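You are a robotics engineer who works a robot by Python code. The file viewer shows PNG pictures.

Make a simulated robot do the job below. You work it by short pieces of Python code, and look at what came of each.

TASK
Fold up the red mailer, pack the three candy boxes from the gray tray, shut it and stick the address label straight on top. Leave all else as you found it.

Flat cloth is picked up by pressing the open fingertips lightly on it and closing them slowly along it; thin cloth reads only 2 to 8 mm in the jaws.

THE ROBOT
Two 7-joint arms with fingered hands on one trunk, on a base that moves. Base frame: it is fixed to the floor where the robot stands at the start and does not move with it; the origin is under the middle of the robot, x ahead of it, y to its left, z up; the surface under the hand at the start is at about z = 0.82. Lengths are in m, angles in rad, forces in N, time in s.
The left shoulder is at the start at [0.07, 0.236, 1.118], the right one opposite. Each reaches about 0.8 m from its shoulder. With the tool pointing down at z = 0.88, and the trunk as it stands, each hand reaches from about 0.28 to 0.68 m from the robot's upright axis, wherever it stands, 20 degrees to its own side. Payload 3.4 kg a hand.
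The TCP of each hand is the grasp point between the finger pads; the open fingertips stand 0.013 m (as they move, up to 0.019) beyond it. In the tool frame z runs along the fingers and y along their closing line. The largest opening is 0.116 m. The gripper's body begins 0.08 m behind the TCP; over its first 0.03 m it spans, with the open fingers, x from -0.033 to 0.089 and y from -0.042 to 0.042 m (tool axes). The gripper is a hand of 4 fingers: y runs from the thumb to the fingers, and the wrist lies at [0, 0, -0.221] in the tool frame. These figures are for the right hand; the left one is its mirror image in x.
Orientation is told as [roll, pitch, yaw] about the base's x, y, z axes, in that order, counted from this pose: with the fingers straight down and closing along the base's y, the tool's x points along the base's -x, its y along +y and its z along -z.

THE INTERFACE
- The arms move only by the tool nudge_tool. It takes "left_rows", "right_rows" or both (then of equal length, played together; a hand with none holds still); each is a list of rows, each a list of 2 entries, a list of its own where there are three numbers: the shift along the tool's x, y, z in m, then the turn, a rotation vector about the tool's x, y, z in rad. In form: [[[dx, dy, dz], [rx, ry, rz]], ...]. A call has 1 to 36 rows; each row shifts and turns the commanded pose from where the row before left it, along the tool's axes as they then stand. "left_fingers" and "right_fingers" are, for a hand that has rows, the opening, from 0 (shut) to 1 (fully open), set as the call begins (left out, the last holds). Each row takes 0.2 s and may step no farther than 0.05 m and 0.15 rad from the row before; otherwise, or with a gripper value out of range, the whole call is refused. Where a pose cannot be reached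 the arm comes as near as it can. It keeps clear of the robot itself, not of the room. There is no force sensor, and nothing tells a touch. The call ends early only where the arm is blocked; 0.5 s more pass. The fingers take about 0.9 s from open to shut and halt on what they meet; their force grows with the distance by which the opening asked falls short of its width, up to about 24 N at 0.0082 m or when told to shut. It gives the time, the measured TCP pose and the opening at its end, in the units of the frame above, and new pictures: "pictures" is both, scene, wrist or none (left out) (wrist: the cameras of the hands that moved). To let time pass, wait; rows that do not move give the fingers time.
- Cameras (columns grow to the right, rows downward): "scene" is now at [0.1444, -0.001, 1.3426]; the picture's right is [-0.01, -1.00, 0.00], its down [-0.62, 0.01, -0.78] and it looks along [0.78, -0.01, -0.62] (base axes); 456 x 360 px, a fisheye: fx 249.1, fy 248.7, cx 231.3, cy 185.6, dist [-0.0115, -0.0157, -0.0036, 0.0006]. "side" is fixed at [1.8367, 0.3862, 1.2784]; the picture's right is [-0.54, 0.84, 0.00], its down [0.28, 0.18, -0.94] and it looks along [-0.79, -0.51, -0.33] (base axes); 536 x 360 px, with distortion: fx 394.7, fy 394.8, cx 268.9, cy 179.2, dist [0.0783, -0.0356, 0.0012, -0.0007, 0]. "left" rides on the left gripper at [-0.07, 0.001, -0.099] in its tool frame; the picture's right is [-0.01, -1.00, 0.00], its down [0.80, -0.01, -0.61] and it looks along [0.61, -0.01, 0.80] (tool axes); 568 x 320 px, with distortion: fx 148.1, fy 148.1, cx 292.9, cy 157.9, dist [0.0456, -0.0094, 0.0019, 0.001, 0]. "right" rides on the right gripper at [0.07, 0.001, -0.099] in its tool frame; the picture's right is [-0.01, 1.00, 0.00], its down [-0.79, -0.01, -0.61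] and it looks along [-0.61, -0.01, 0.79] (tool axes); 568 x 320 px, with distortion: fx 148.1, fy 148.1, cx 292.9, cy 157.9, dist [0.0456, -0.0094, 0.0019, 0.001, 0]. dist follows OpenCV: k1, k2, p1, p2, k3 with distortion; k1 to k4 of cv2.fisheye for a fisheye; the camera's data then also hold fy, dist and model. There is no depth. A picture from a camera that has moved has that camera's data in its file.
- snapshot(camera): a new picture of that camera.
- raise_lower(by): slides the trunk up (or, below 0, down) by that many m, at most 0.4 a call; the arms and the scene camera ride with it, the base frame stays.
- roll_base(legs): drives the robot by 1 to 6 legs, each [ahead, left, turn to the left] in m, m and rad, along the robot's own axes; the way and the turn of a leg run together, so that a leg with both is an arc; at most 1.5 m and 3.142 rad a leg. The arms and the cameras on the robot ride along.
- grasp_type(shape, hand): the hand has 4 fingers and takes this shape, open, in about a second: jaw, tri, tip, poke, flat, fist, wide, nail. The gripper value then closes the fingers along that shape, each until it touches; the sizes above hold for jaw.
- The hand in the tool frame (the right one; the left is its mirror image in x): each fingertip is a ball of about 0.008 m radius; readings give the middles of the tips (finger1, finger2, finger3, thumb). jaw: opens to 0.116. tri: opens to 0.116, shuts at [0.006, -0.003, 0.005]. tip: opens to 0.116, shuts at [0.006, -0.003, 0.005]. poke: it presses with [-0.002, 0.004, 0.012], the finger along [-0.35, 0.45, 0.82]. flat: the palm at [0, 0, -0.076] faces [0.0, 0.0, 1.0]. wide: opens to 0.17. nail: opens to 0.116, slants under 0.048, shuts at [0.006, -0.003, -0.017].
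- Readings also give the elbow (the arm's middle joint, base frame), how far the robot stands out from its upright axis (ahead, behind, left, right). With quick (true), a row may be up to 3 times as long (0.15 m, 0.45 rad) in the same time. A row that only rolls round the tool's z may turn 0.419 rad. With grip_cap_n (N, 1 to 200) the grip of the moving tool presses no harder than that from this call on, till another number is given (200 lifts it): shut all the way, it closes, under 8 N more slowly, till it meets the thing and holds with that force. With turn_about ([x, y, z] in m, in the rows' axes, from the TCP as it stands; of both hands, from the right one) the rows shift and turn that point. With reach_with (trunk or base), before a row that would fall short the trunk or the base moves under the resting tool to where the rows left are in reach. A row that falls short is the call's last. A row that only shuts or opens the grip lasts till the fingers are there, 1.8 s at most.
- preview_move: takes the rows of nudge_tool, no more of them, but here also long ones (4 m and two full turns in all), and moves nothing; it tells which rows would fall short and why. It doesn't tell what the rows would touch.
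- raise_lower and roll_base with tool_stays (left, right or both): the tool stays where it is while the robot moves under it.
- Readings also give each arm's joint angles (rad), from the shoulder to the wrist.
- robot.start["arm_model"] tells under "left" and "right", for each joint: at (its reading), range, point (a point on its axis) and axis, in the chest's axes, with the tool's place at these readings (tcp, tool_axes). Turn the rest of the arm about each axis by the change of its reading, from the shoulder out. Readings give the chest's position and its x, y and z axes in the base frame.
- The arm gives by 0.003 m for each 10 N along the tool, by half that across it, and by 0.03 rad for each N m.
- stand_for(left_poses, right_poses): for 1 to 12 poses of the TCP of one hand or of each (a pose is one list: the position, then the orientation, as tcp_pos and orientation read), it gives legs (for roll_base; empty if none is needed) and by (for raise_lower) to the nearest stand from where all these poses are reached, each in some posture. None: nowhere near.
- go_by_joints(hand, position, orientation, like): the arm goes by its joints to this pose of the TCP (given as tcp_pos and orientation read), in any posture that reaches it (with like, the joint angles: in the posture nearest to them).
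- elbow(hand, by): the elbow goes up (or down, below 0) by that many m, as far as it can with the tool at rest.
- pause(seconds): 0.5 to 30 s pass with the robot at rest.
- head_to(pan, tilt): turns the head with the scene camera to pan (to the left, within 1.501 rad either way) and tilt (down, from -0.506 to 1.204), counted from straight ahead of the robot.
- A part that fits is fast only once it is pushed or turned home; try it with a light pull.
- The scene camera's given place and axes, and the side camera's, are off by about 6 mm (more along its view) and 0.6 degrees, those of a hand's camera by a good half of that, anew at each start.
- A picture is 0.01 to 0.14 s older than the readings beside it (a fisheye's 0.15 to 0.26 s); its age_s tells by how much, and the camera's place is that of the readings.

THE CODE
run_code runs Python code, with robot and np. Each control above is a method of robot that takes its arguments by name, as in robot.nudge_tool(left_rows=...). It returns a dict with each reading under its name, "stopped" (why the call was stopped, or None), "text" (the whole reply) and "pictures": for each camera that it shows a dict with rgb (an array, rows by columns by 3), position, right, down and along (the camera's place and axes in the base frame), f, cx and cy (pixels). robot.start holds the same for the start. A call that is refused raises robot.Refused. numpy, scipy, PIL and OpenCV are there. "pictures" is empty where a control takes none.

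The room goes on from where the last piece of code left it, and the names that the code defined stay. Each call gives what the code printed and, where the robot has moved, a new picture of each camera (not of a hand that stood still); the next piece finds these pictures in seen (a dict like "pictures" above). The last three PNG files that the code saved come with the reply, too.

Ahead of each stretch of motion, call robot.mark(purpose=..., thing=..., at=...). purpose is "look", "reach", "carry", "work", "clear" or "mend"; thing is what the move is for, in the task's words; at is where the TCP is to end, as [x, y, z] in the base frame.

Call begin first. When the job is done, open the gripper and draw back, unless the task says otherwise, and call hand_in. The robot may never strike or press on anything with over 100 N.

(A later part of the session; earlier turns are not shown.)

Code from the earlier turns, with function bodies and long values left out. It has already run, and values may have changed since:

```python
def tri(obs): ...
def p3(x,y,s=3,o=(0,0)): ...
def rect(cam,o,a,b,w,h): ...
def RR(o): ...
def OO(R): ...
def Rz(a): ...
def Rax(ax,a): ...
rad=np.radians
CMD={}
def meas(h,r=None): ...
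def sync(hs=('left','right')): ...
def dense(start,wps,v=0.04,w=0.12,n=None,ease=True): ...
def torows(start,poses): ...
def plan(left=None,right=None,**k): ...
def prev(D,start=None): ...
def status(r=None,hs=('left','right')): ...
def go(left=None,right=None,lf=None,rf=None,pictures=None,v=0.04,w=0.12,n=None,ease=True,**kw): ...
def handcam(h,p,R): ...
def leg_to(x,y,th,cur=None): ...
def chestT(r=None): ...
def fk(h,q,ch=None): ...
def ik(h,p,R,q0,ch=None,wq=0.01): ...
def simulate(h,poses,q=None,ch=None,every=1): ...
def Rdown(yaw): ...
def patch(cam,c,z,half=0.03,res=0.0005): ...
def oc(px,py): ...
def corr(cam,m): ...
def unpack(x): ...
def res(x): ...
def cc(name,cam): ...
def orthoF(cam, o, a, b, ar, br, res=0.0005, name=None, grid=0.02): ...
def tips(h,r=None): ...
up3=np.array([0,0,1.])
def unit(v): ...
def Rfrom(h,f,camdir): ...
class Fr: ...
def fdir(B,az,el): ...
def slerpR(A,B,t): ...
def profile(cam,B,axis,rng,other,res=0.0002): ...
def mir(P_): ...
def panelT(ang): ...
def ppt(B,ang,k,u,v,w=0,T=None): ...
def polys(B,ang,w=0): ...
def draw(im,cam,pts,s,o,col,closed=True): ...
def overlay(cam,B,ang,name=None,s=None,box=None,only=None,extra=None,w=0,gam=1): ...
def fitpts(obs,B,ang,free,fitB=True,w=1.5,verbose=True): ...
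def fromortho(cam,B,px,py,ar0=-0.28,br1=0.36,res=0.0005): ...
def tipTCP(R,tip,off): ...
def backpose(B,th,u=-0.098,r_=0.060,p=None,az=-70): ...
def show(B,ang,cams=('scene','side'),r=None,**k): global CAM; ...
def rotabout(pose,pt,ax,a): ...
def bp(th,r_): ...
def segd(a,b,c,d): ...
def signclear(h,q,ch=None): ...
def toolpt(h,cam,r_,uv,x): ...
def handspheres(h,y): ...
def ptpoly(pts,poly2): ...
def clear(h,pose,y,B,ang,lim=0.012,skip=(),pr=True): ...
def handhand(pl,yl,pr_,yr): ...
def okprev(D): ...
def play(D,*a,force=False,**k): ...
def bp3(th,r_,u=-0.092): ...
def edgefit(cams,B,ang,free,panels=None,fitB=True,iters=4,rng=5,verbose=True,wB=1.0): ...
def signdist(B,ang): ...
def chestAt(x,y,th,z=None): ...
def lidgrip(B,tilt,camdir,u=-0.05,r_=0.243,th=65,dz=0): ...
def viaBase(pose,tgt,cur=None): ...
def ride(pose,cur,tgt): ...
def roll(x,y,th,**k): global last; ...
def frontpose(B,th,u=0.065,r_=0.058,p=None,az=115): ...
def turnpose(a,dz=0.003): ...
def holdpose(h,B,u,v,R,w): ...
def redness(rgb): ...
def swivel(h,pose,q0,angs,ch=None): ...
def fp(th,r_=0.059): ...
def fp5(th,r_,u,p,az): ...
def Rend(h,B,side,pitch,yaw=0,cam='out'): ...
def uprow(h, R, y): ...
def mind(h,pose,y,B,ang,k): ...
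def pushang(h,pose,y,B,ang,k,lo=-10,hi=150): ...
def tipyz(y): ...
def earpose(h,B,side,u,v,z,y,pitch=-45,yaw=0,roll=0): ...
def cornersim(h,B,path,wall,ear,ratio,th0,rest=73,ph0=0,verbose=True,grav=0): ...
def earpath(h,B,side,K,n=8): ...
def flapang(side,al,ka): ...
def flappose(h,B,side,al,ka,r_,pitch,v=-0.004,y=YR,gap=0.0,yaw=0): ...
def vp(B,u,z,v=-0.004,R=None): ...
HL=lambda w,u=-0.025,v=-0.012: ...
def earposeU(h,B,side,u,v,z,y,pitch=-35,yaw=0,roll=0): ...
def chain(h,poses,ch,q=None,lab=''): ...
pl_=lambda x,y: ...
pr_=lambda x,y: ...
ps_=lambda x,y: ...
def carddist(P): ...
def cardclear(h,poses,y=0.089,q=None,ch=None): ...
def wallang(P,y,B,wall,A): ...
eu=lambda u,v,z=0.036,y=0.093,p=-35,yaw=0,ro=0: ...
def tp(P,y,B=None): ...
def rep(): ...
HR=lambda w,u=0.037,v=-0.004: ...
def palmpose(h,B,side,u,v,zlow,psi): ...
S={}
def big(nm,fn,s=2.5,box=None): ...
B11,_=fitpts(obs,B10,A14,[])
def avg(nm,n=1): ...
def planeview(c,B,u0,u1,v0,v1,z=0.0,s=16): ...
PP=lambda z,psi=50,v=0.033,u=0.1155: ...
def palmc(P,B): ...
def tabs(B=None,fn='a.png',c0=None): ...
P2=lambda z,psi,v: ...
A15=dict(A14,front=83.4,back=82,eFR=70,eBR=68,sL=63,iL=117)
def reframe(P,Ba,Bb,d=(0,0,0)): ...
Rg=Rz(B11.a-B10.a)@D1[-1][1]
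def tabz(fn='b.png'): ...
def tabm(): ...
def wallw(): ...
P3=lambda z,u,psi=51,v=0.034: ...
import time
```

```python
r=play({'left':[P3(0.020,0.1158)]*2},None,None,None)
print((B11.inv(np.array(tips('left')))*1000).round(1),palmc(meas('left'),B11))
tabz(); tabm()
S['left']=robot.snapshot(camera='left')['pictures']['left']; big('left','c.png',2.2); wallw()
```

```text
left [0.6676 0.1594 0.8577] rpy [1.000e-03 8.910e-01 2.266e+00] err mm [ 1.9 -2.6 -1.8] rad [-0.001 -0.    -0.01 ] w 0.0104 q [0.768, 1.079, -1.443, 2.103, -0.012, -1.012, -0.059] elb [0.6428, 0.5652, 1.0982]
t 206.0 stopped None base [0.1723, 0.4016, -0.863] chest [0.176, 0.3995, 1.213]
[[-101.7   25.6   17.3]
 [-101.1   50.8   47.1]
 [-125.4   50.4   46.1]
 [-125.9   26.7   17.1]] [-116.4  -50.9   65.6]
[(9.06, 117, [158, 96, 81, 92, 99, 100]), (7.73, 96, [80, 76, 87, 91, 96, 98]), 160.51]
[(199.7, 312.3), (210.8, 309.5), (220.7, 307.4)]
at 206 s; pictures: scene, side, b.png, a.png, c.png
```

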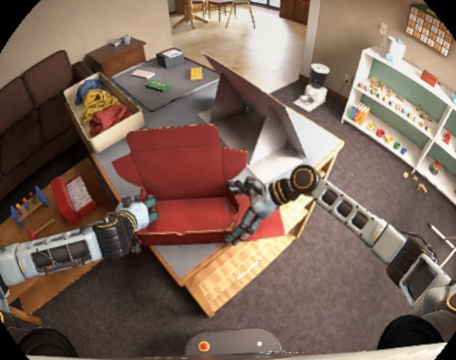

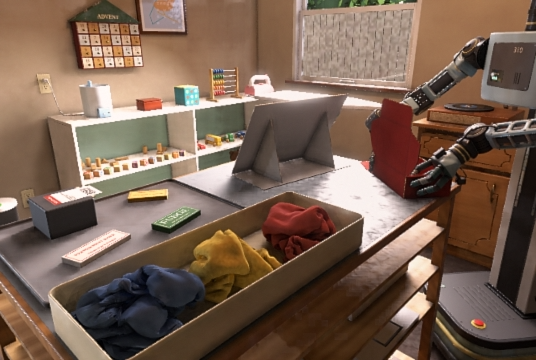

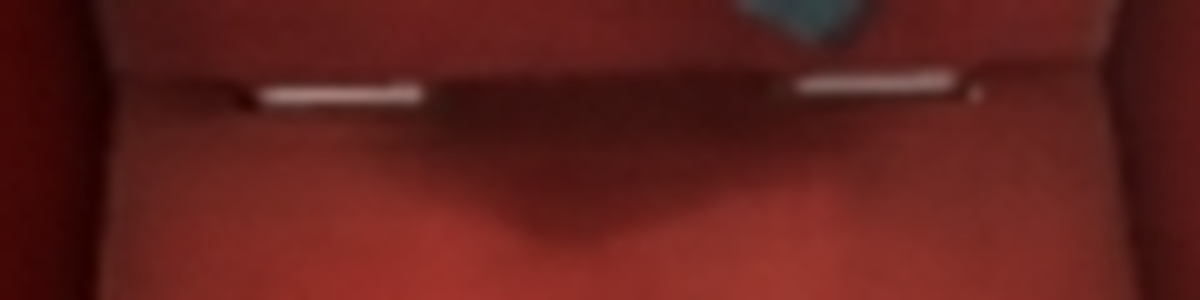

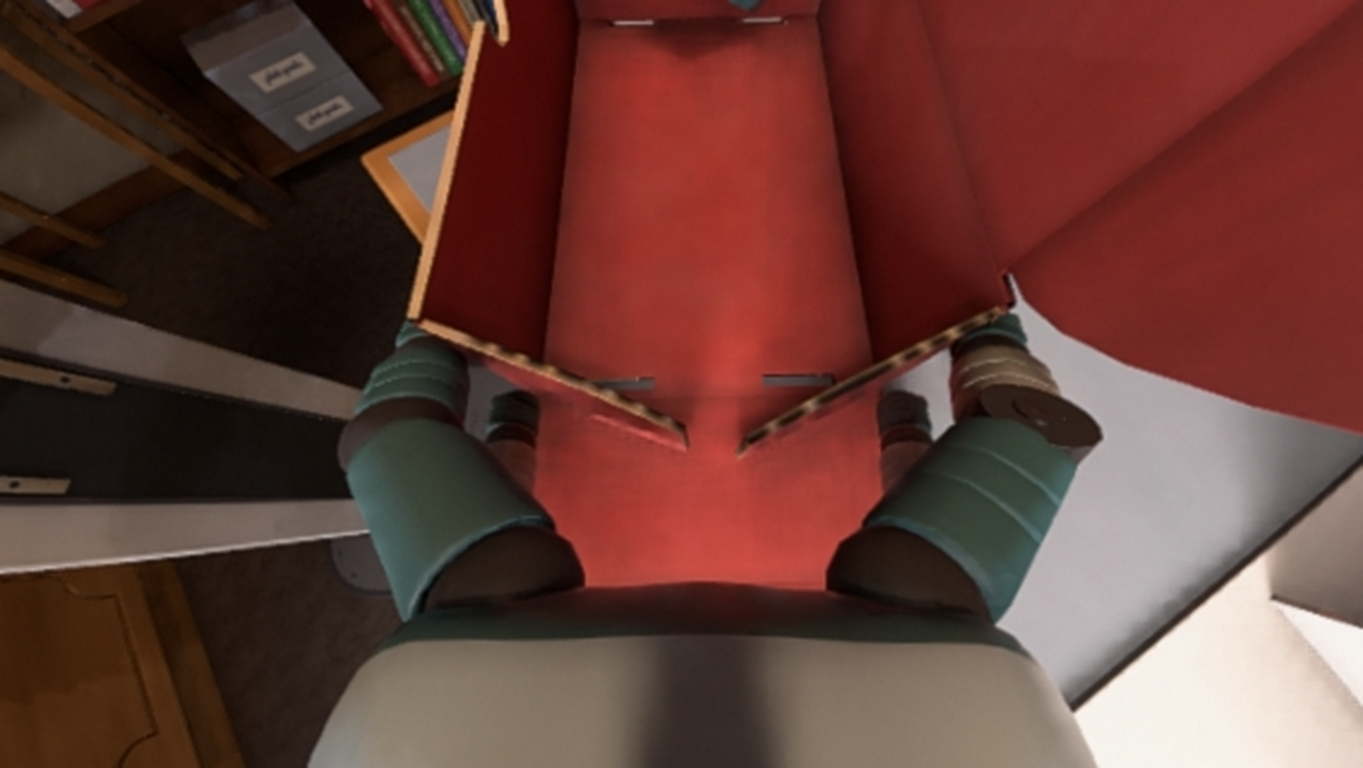

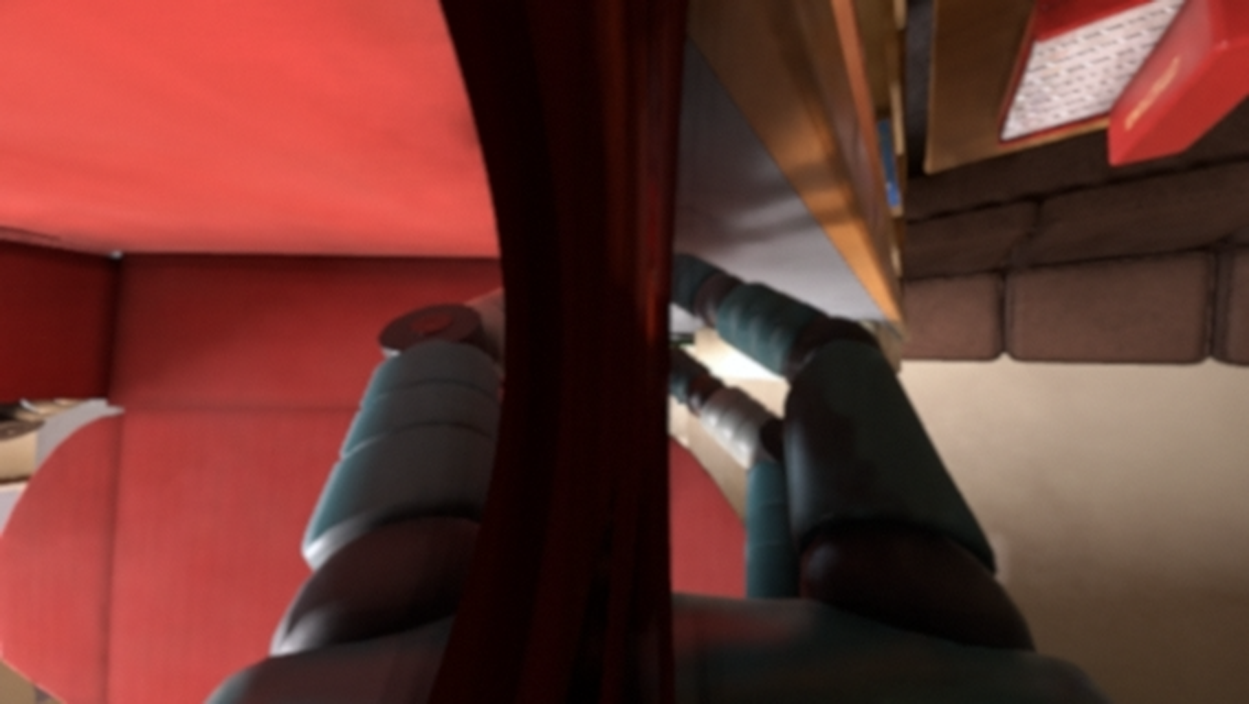

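```python
r=play({'left':[P3(0.020,0.1149)]*2},None,None,None)
print((B11.inv(np.array(tips('left')))*1000).round(1),palmc(meas('left'),B11))
tabz(); tabm()
S['left']=robot.snapshot(camera='left')['pictures']['left']; big('left','c.png',2.2); wallw()
```

```text
left [0.6672 0.1585 0.8591] rpy [0.004 0.888 2.264] err mm [ 2.2 -2.9 -0.4] rad [ 0.     0.003 -0.014] w 0.0118 q [0.77, 1.079, -1.443, 2.101, -0.01, -1.009, -0.061] elb [0.6428, 0.5652, 1.0982]
t 207.0 stopped None base [0.1723, 0.4016, -0.863] chest [0.1763, 0.401, 1.2124]
[[-100.8   25.9   18.8]
 [-101.4   50.2   47.8]
 [-124.4   50.9   47.5]
 [-125.    27.1   18.5]] [-116.   -50.3   67.2]
[(9.03, 119, [166, 99, 87, 100, 106, 108]), (7.63, 86, [79, 82, 95, 98, 104, 105]), 160.48]
[(201.7, 314.2), (212.6, 311.2), (222.1, 308.9)]
at 207 s; pictures: scene, side, b.png, a.png, c.png
```

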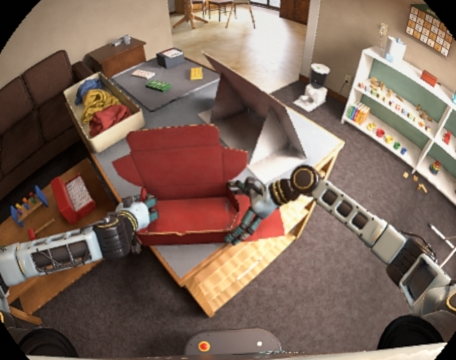

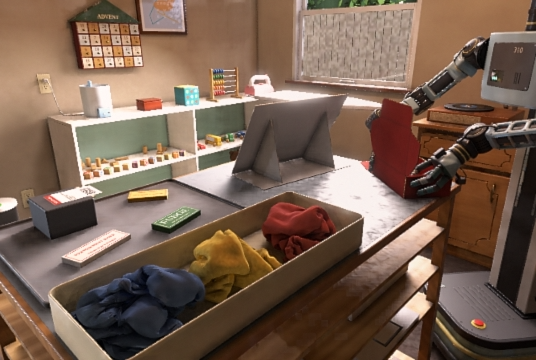

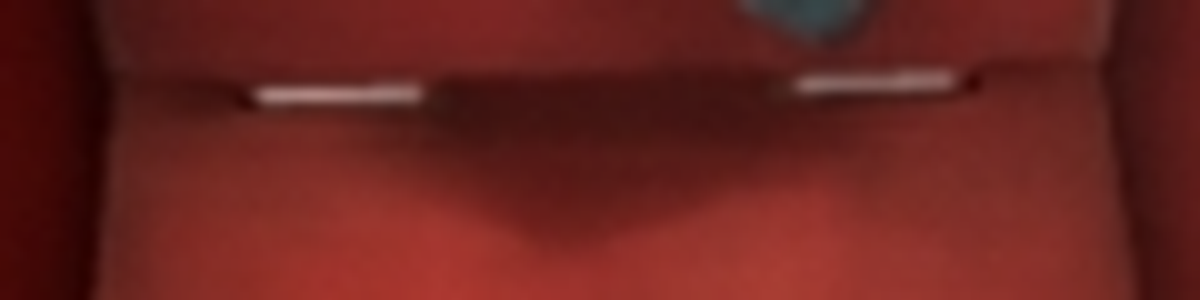

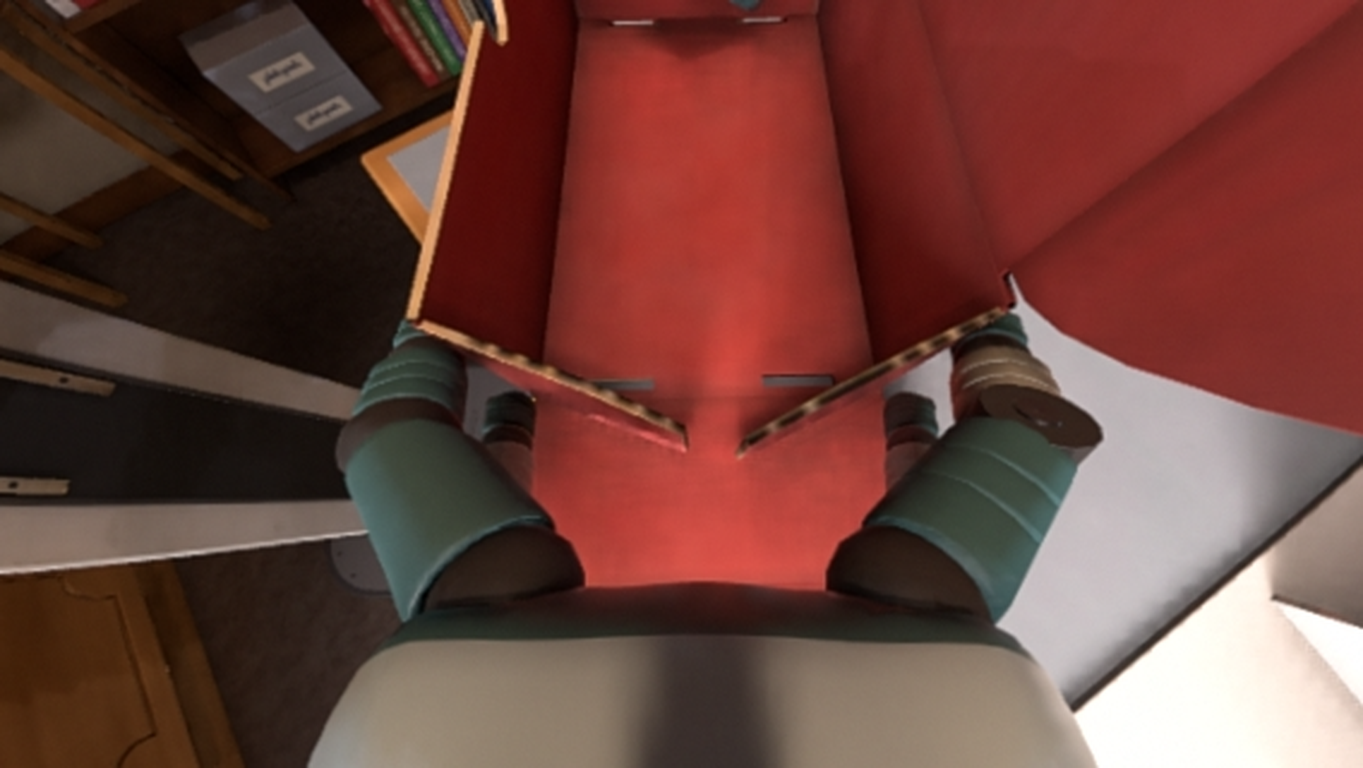

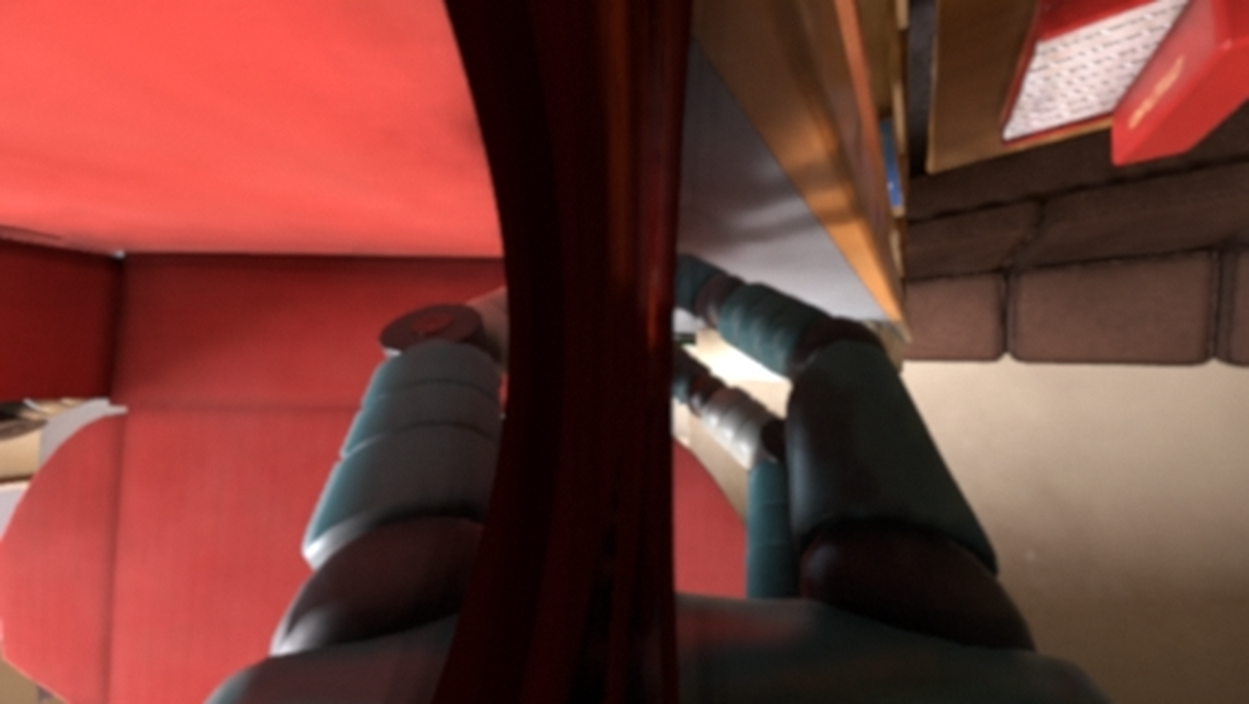

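```python
r=play({'left':[P3(0.020,0.1152)]*3},0.072,None,None)
print((B11.inv(np.array(tips('left')))*1000).round(1),palmc(meas('left'),B11))
tabz(); tabm()
S['left']=robot.snapshot(camera='left')['pictures']['left']; big('left','c.png',2.2); wallw()
```

```text
left [0.6671 0.1584 0.8593] rpy [0.005 0.891 2.268] err mm [ 1.9 -3.2 -0.2] rad [-0.003  0.002 -0.011] w 0.0121 q [0.77, 1.079, -1.443, 2.101, -0.01, -1.009, -0.059] elb [0.6428, 0.5652, 1.0982]
t 208.3 stopped None base [0.1723, 0.4016, -0.863] chest [0.1761, 0.4011, 1.2124]
[[ -98.4   27.5   18.4]
 [ -99.7   51.6   48.2]
 [-124.3   50.9   47.7]
 [-124.8   27.1   18.7]] [-115.6  -50.4   67.2]
[(10.19, 142, [119, 184, 130, 112, 123, 125]), (8.95, 113, [171, 103, 92, 103, 109, 112]), 160.52]
[(180.7, 315.7), (195.0, 312.8), (207.9, 309.7)]
at 208 s; pictures: scene, side, b.png, a.png, c.png
```

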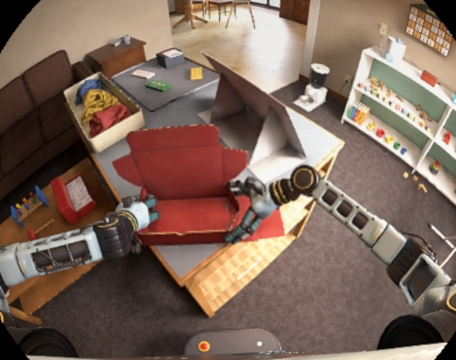

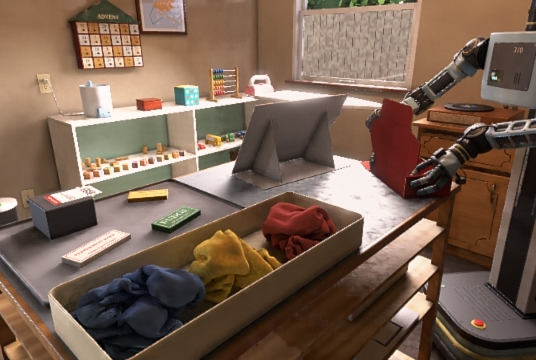

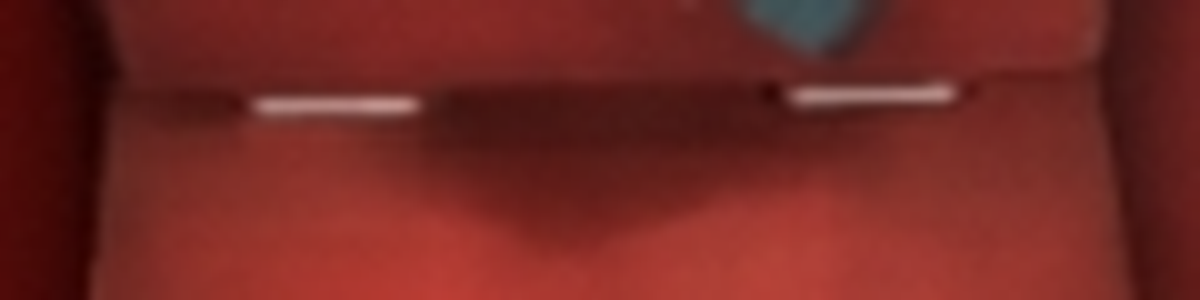

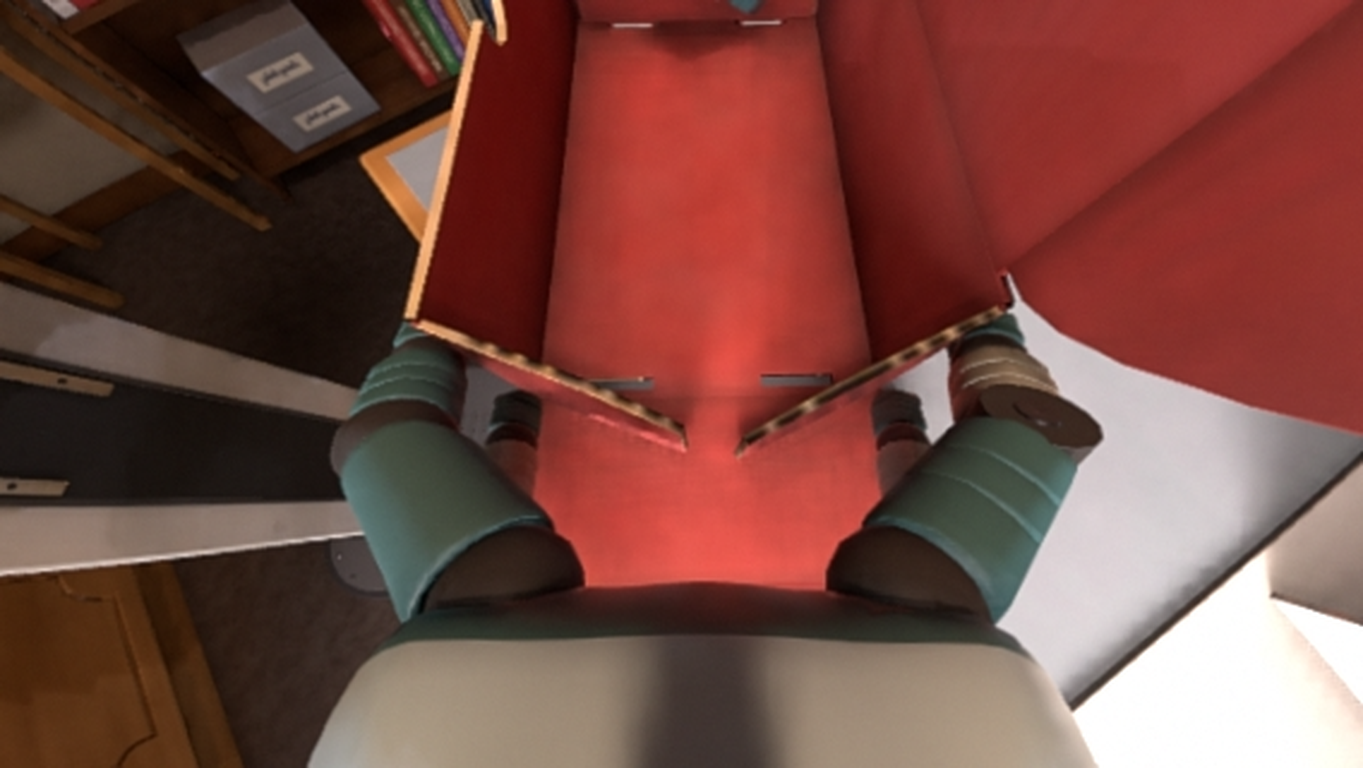

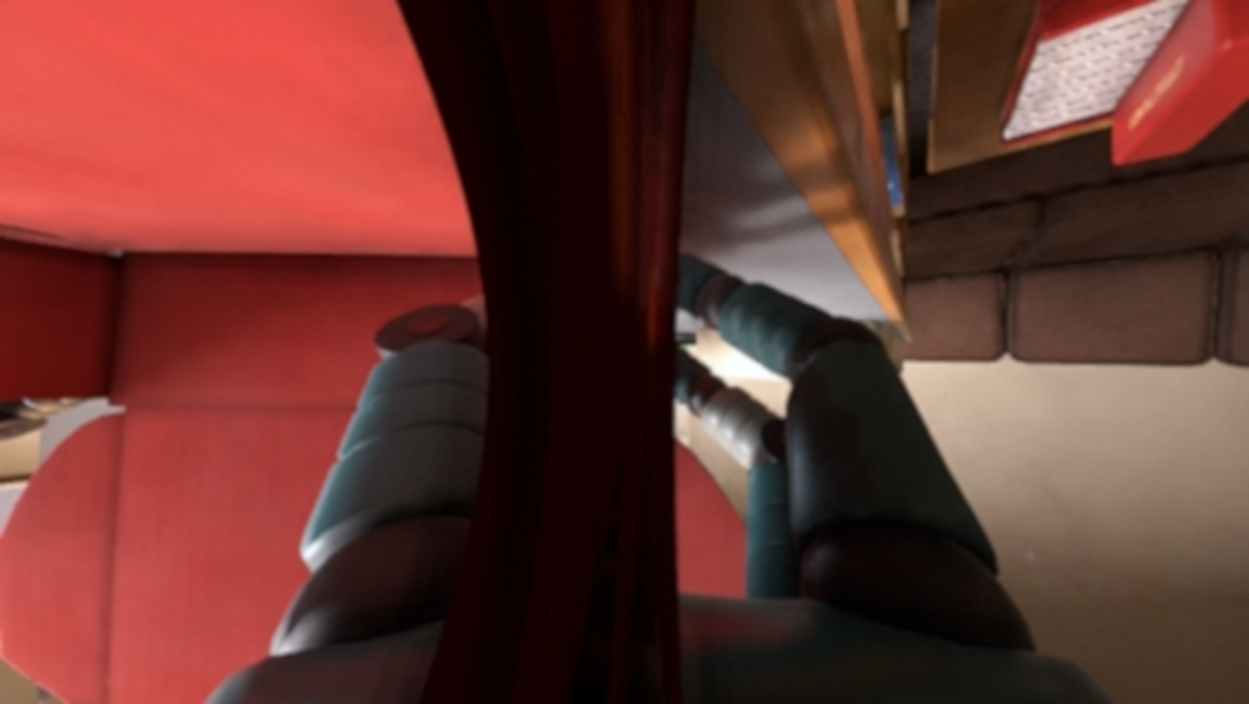

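```python
def wallw(pr=True):
    im=S['left']['rgb'].astype(float); y=3
    p=im[y-2:y+3,:,:].mean(0).sum(1); g=np.diff(p)
    i=140+np.argmin(g[140:250]); j=285+np.argmax(g[285:335])
    f=lambda i,s:(np.clip(s*g[i-2:i+3],0,None)*np.arange(i-2,i+3)).sum()/np.clip(s*g[i-2:i+3],0,None).sum()
    a,b=f(i,-1),f(j,1)
    if pr: print('wall',round(a,1),round(b,1),round(b-a,1))
    return b-a
def white():
    im=S['right']['rgb'].astype(float); p=im[3:17,259:270,1].mean(1); return float(np.clip(p-p[:3].mean()-8,0,None).sum()/im[20:30,259:270,1].mean())
robot.mark(purpose='work',thing='red mailer left wall tabs',at=P3(0.016,0.118)[0].round(3).tolist())
for k,u in enumerate((0.1160,0.1168,0.1176,0.1184,0.1192)):
    r=play({'left':[P3(0.017,u)]},None,None,None,quiet=True)
    S['left']=robot.snapshot(camera='left')['pictures']['left']; S['right']=robot.snapshot(camera='right')['pictures']['right']
    w=wallw(); print(u,round(white(),2),(B11.inv(np.array(tips('left')))*1000)[:,0].round(1),r['left_orientation']); tabm()
    if w<121: break
tabz(); big('left','c.png',2.2)
```

```text
wall 204.8 313.1 108.3
0.116 1.97 [-100.4 -100.9 -123.7 -125. ] [0.005, 0.884, 2.266]
[(9.0, 107, [151, 92, 90, 104, 112, 113]), (7.63, 110, [89, 91, 102, 106, 112, 115]), 160.51]
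at 209 s; pictures: scene, side, b.png, a.png, c.png
```

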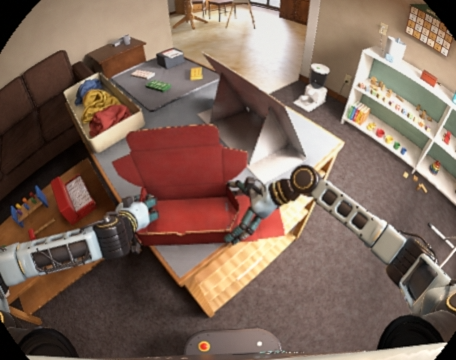

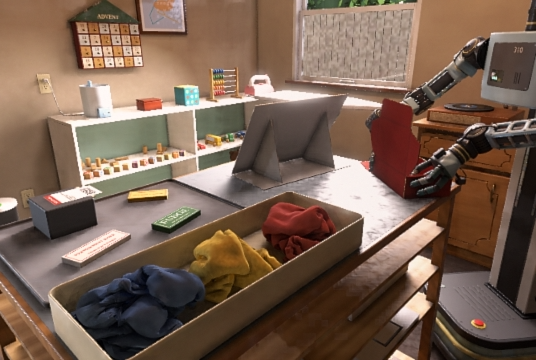

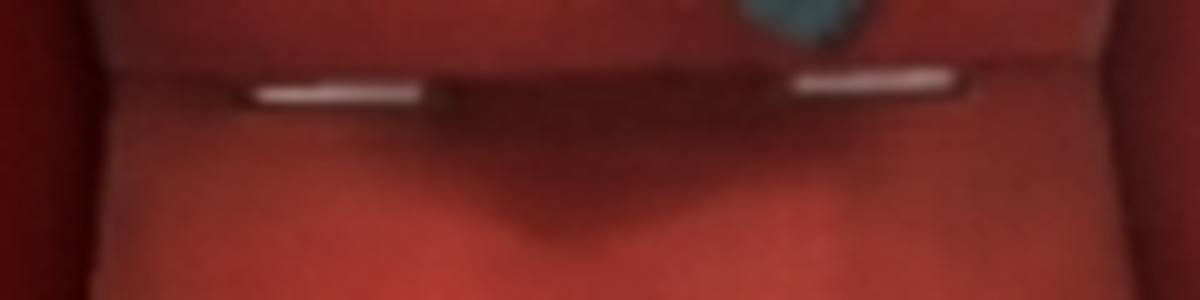

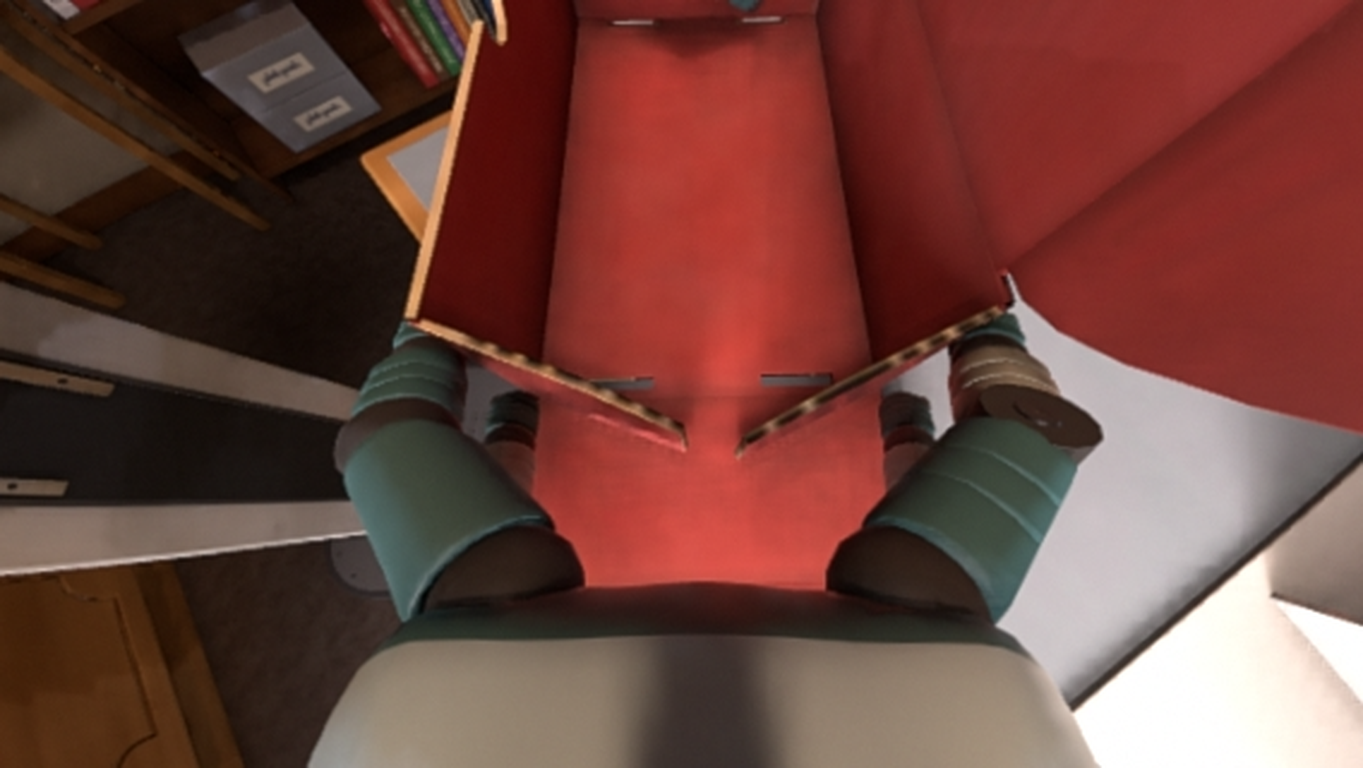

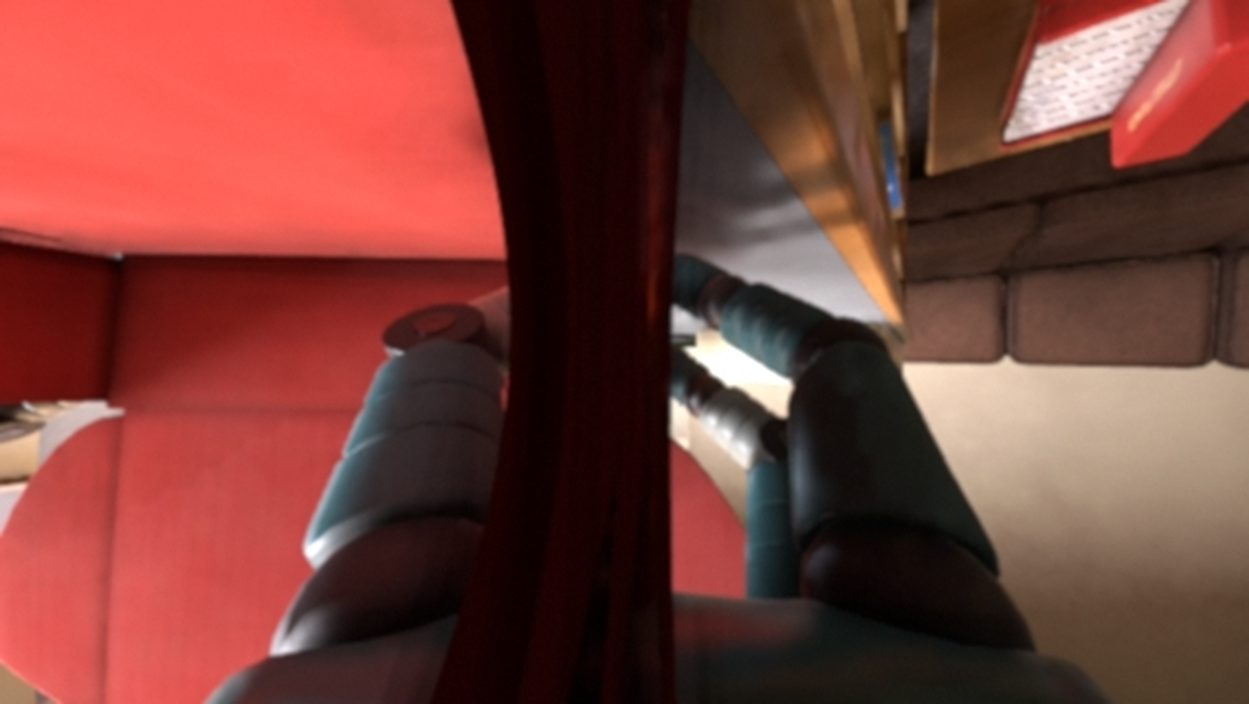

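```python
def P4(ut,z,rho=8,psi=51,v=0.026,y=0.016,B=None):
    B=B or B11
    R0=Rax(B.u,rad(psi))@Rfrom('left',-up3,-B.v)
    best=None
    for sg in (1,-1):
        R=Rax(R0[:,0],sg*rad(rho))@R0
        if (-R[:,2])@B.u>=0: best=R
    return (B.p(-ut,v,z)-best@np.array([-0.019,y,0.003]),best)
P=P4(0.1012,0.021)
print(palmc(P,B11), B11.inv(P[0]+P[1]@np.array([-0.07,0.001,-0.099]))*1000, (B11.inv(CMD['left'][0]+CMD['left'][1]@np.array([-0.019,0.012,0.003]))*1000).round(1))
A16=dict(A15,front=90,back=90)
clear('left',P,0.016,B11,A16)
robot.mark(purpose='mend',thing='red mailer left wall tabs',at=P[0].round(3).tolist())
r=play({'left':[P4(0.1025,0.021,2,y=0.014),P4(0.102,0.0225,5),P4(0.1012,0.0225,8),P4(0.1012,0.0225,8)]},0.095,None,None)
print((B11.inv(np.array(tips('left')))*1000).round(1),palmc(meas('left'),B11))
tabz(); tabm()
S['left']=robot.snapshot(camera='left')['pictures']['left']; big('left','c.png',2.2)
```

```text
[-104.5  -51.9   69.9] [-101.85836473  -86.21515584   46.24530362] [-104.    22.8   16.4]
   left back: tipb+ 12 | front: cam 0, palm 11 | eBL: tipc+ 5, tipb+ 5, tipc- 8, tipb- 8 | eFL: cam 4, palm 6, proxc- 12 | oL: palm 4, tipc- 4, tipb- 4, cam 5 | sL: palm -2, proxc- 6, distb- 10, tipb- 10 | iL: palm -2, tipc+ 2, tipb+ 2, cam 6
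left [0.6673 0.1598 0.865 ] rpy [-0.135  0.897  2.279] err mm [ 0.  -1.6  1. ] rad [-0.007 -0.002  0.001] w 0.0176 q [0.771, 0.981, -1.438, 2.093, -0.031, -1.244, -0.059] elb [0.6437, 0.5429, 1.0869]
t 211.4 stopped None base [0.1723, 0.4016, -0.863] chest [0.1767, 0.3999, 1.2117]
[[-100.4   28.    22.5]
 [ -99.1   52.7   52.5]
 [-132.3   49.    55.2]
 [-132.2   24.8   25. ]] [-103.5  -50.9   71.8]
[(7.93, 117, [98, 58, 63, 71, 78, 87]), (6.68, 91, [64, 71, 74, 77, 80, 84]), 154.0]
at 212 s; pictures: scene, right, left, side, b.png, a.png, c.png
```

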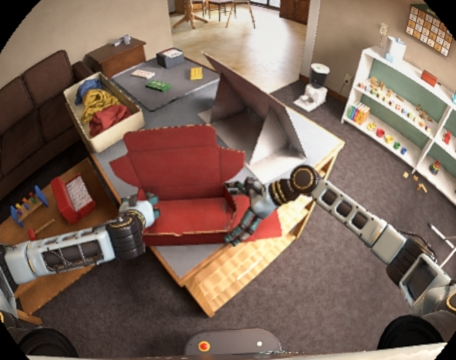

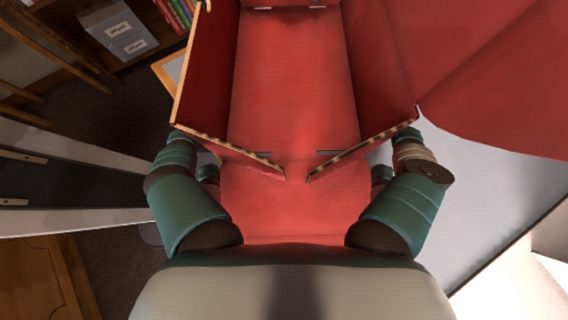

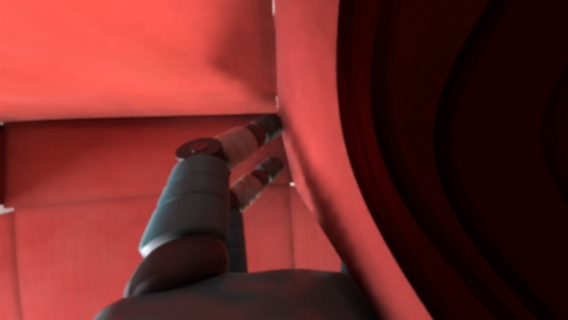

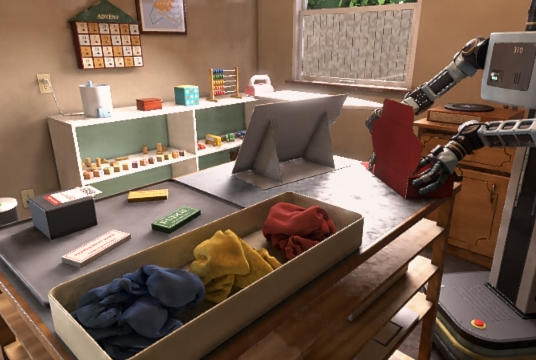

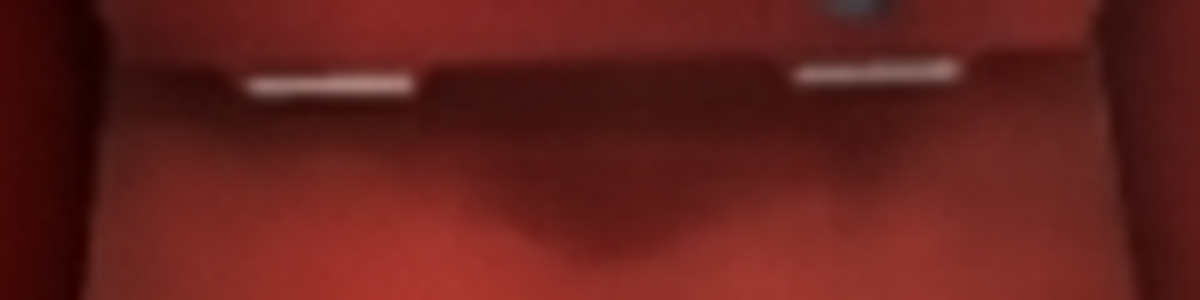

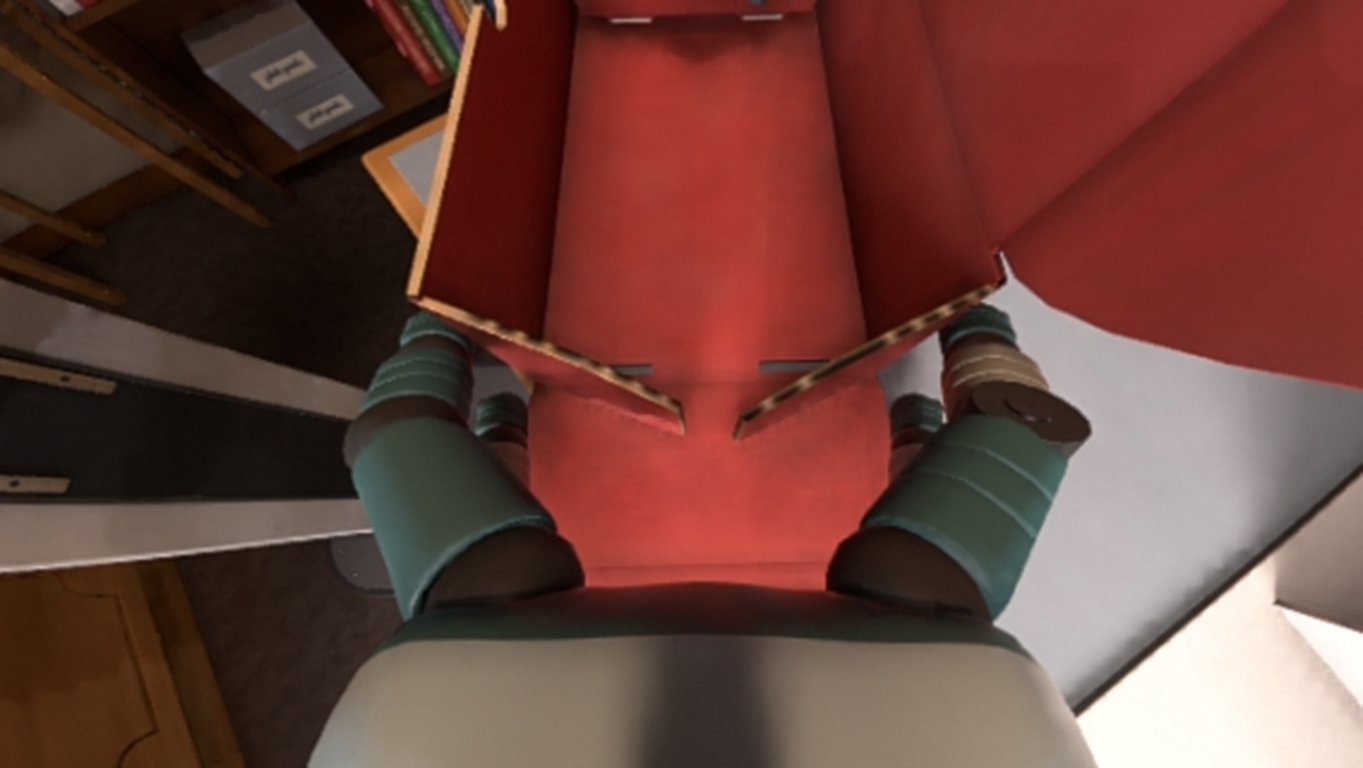

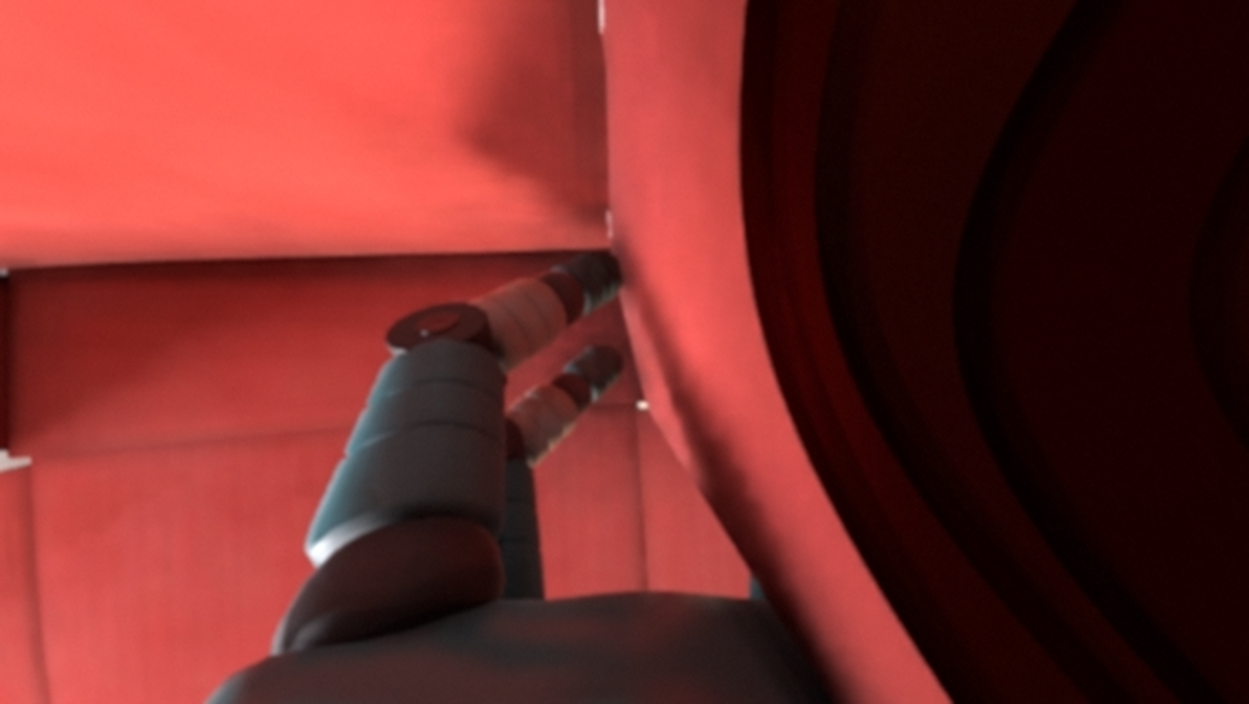

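```python
robot.mark(purpose='mend',thing='red mailer left wall tabs',at=P[0].round(3).tolist())
Pc=P4(0.1085,0.0215,8,y=0.0115)
r=play({'left':[Pc]*5},0.0,None,None,grip_cap_n=4)
G3=(B11.p(0.110,0,0.025),Rg)
r=play({'right':[G3]*2},None,0.885,None,grip_cap_n=200,quiet=True)
print((B11.inv(np.array(tips('left')))*1000).round(1),palmc(meas('left'),B11))
tabz(); 
S['left']=robot.snapshot(camera='left')['pictures']['left']; big('left','c.png',2.2); big('left','b.png',8,(230,0,330,125))
```

```text
left [0.6712 0.1607 0.8615] rpy [-0.138  0.896  2.274] err mm [ 1.4 -2.2 -1.1] rad [-0.005 -0.003 -0.002] w 0.0132 q [0.77, 0.986, -1.438, 2.087, -0.031, -1.236, -0.059] elb [0.64, 0.5417, 1.0859]
t 213.1 stopped None base [0.1723, 0.4016, -0.863] chest [0.1767, 0.3999, 1.2117]
[[-110.8   28.6   20.4]
 [-111.4   52.8   49.3]
 [-133.8   50.3   51.5]
 [-134.2   26.4   21.8]] [-106.8  -49.    68.4]
at 214 s; pictures: scene, right, side, a.png, c.png, b.png
```

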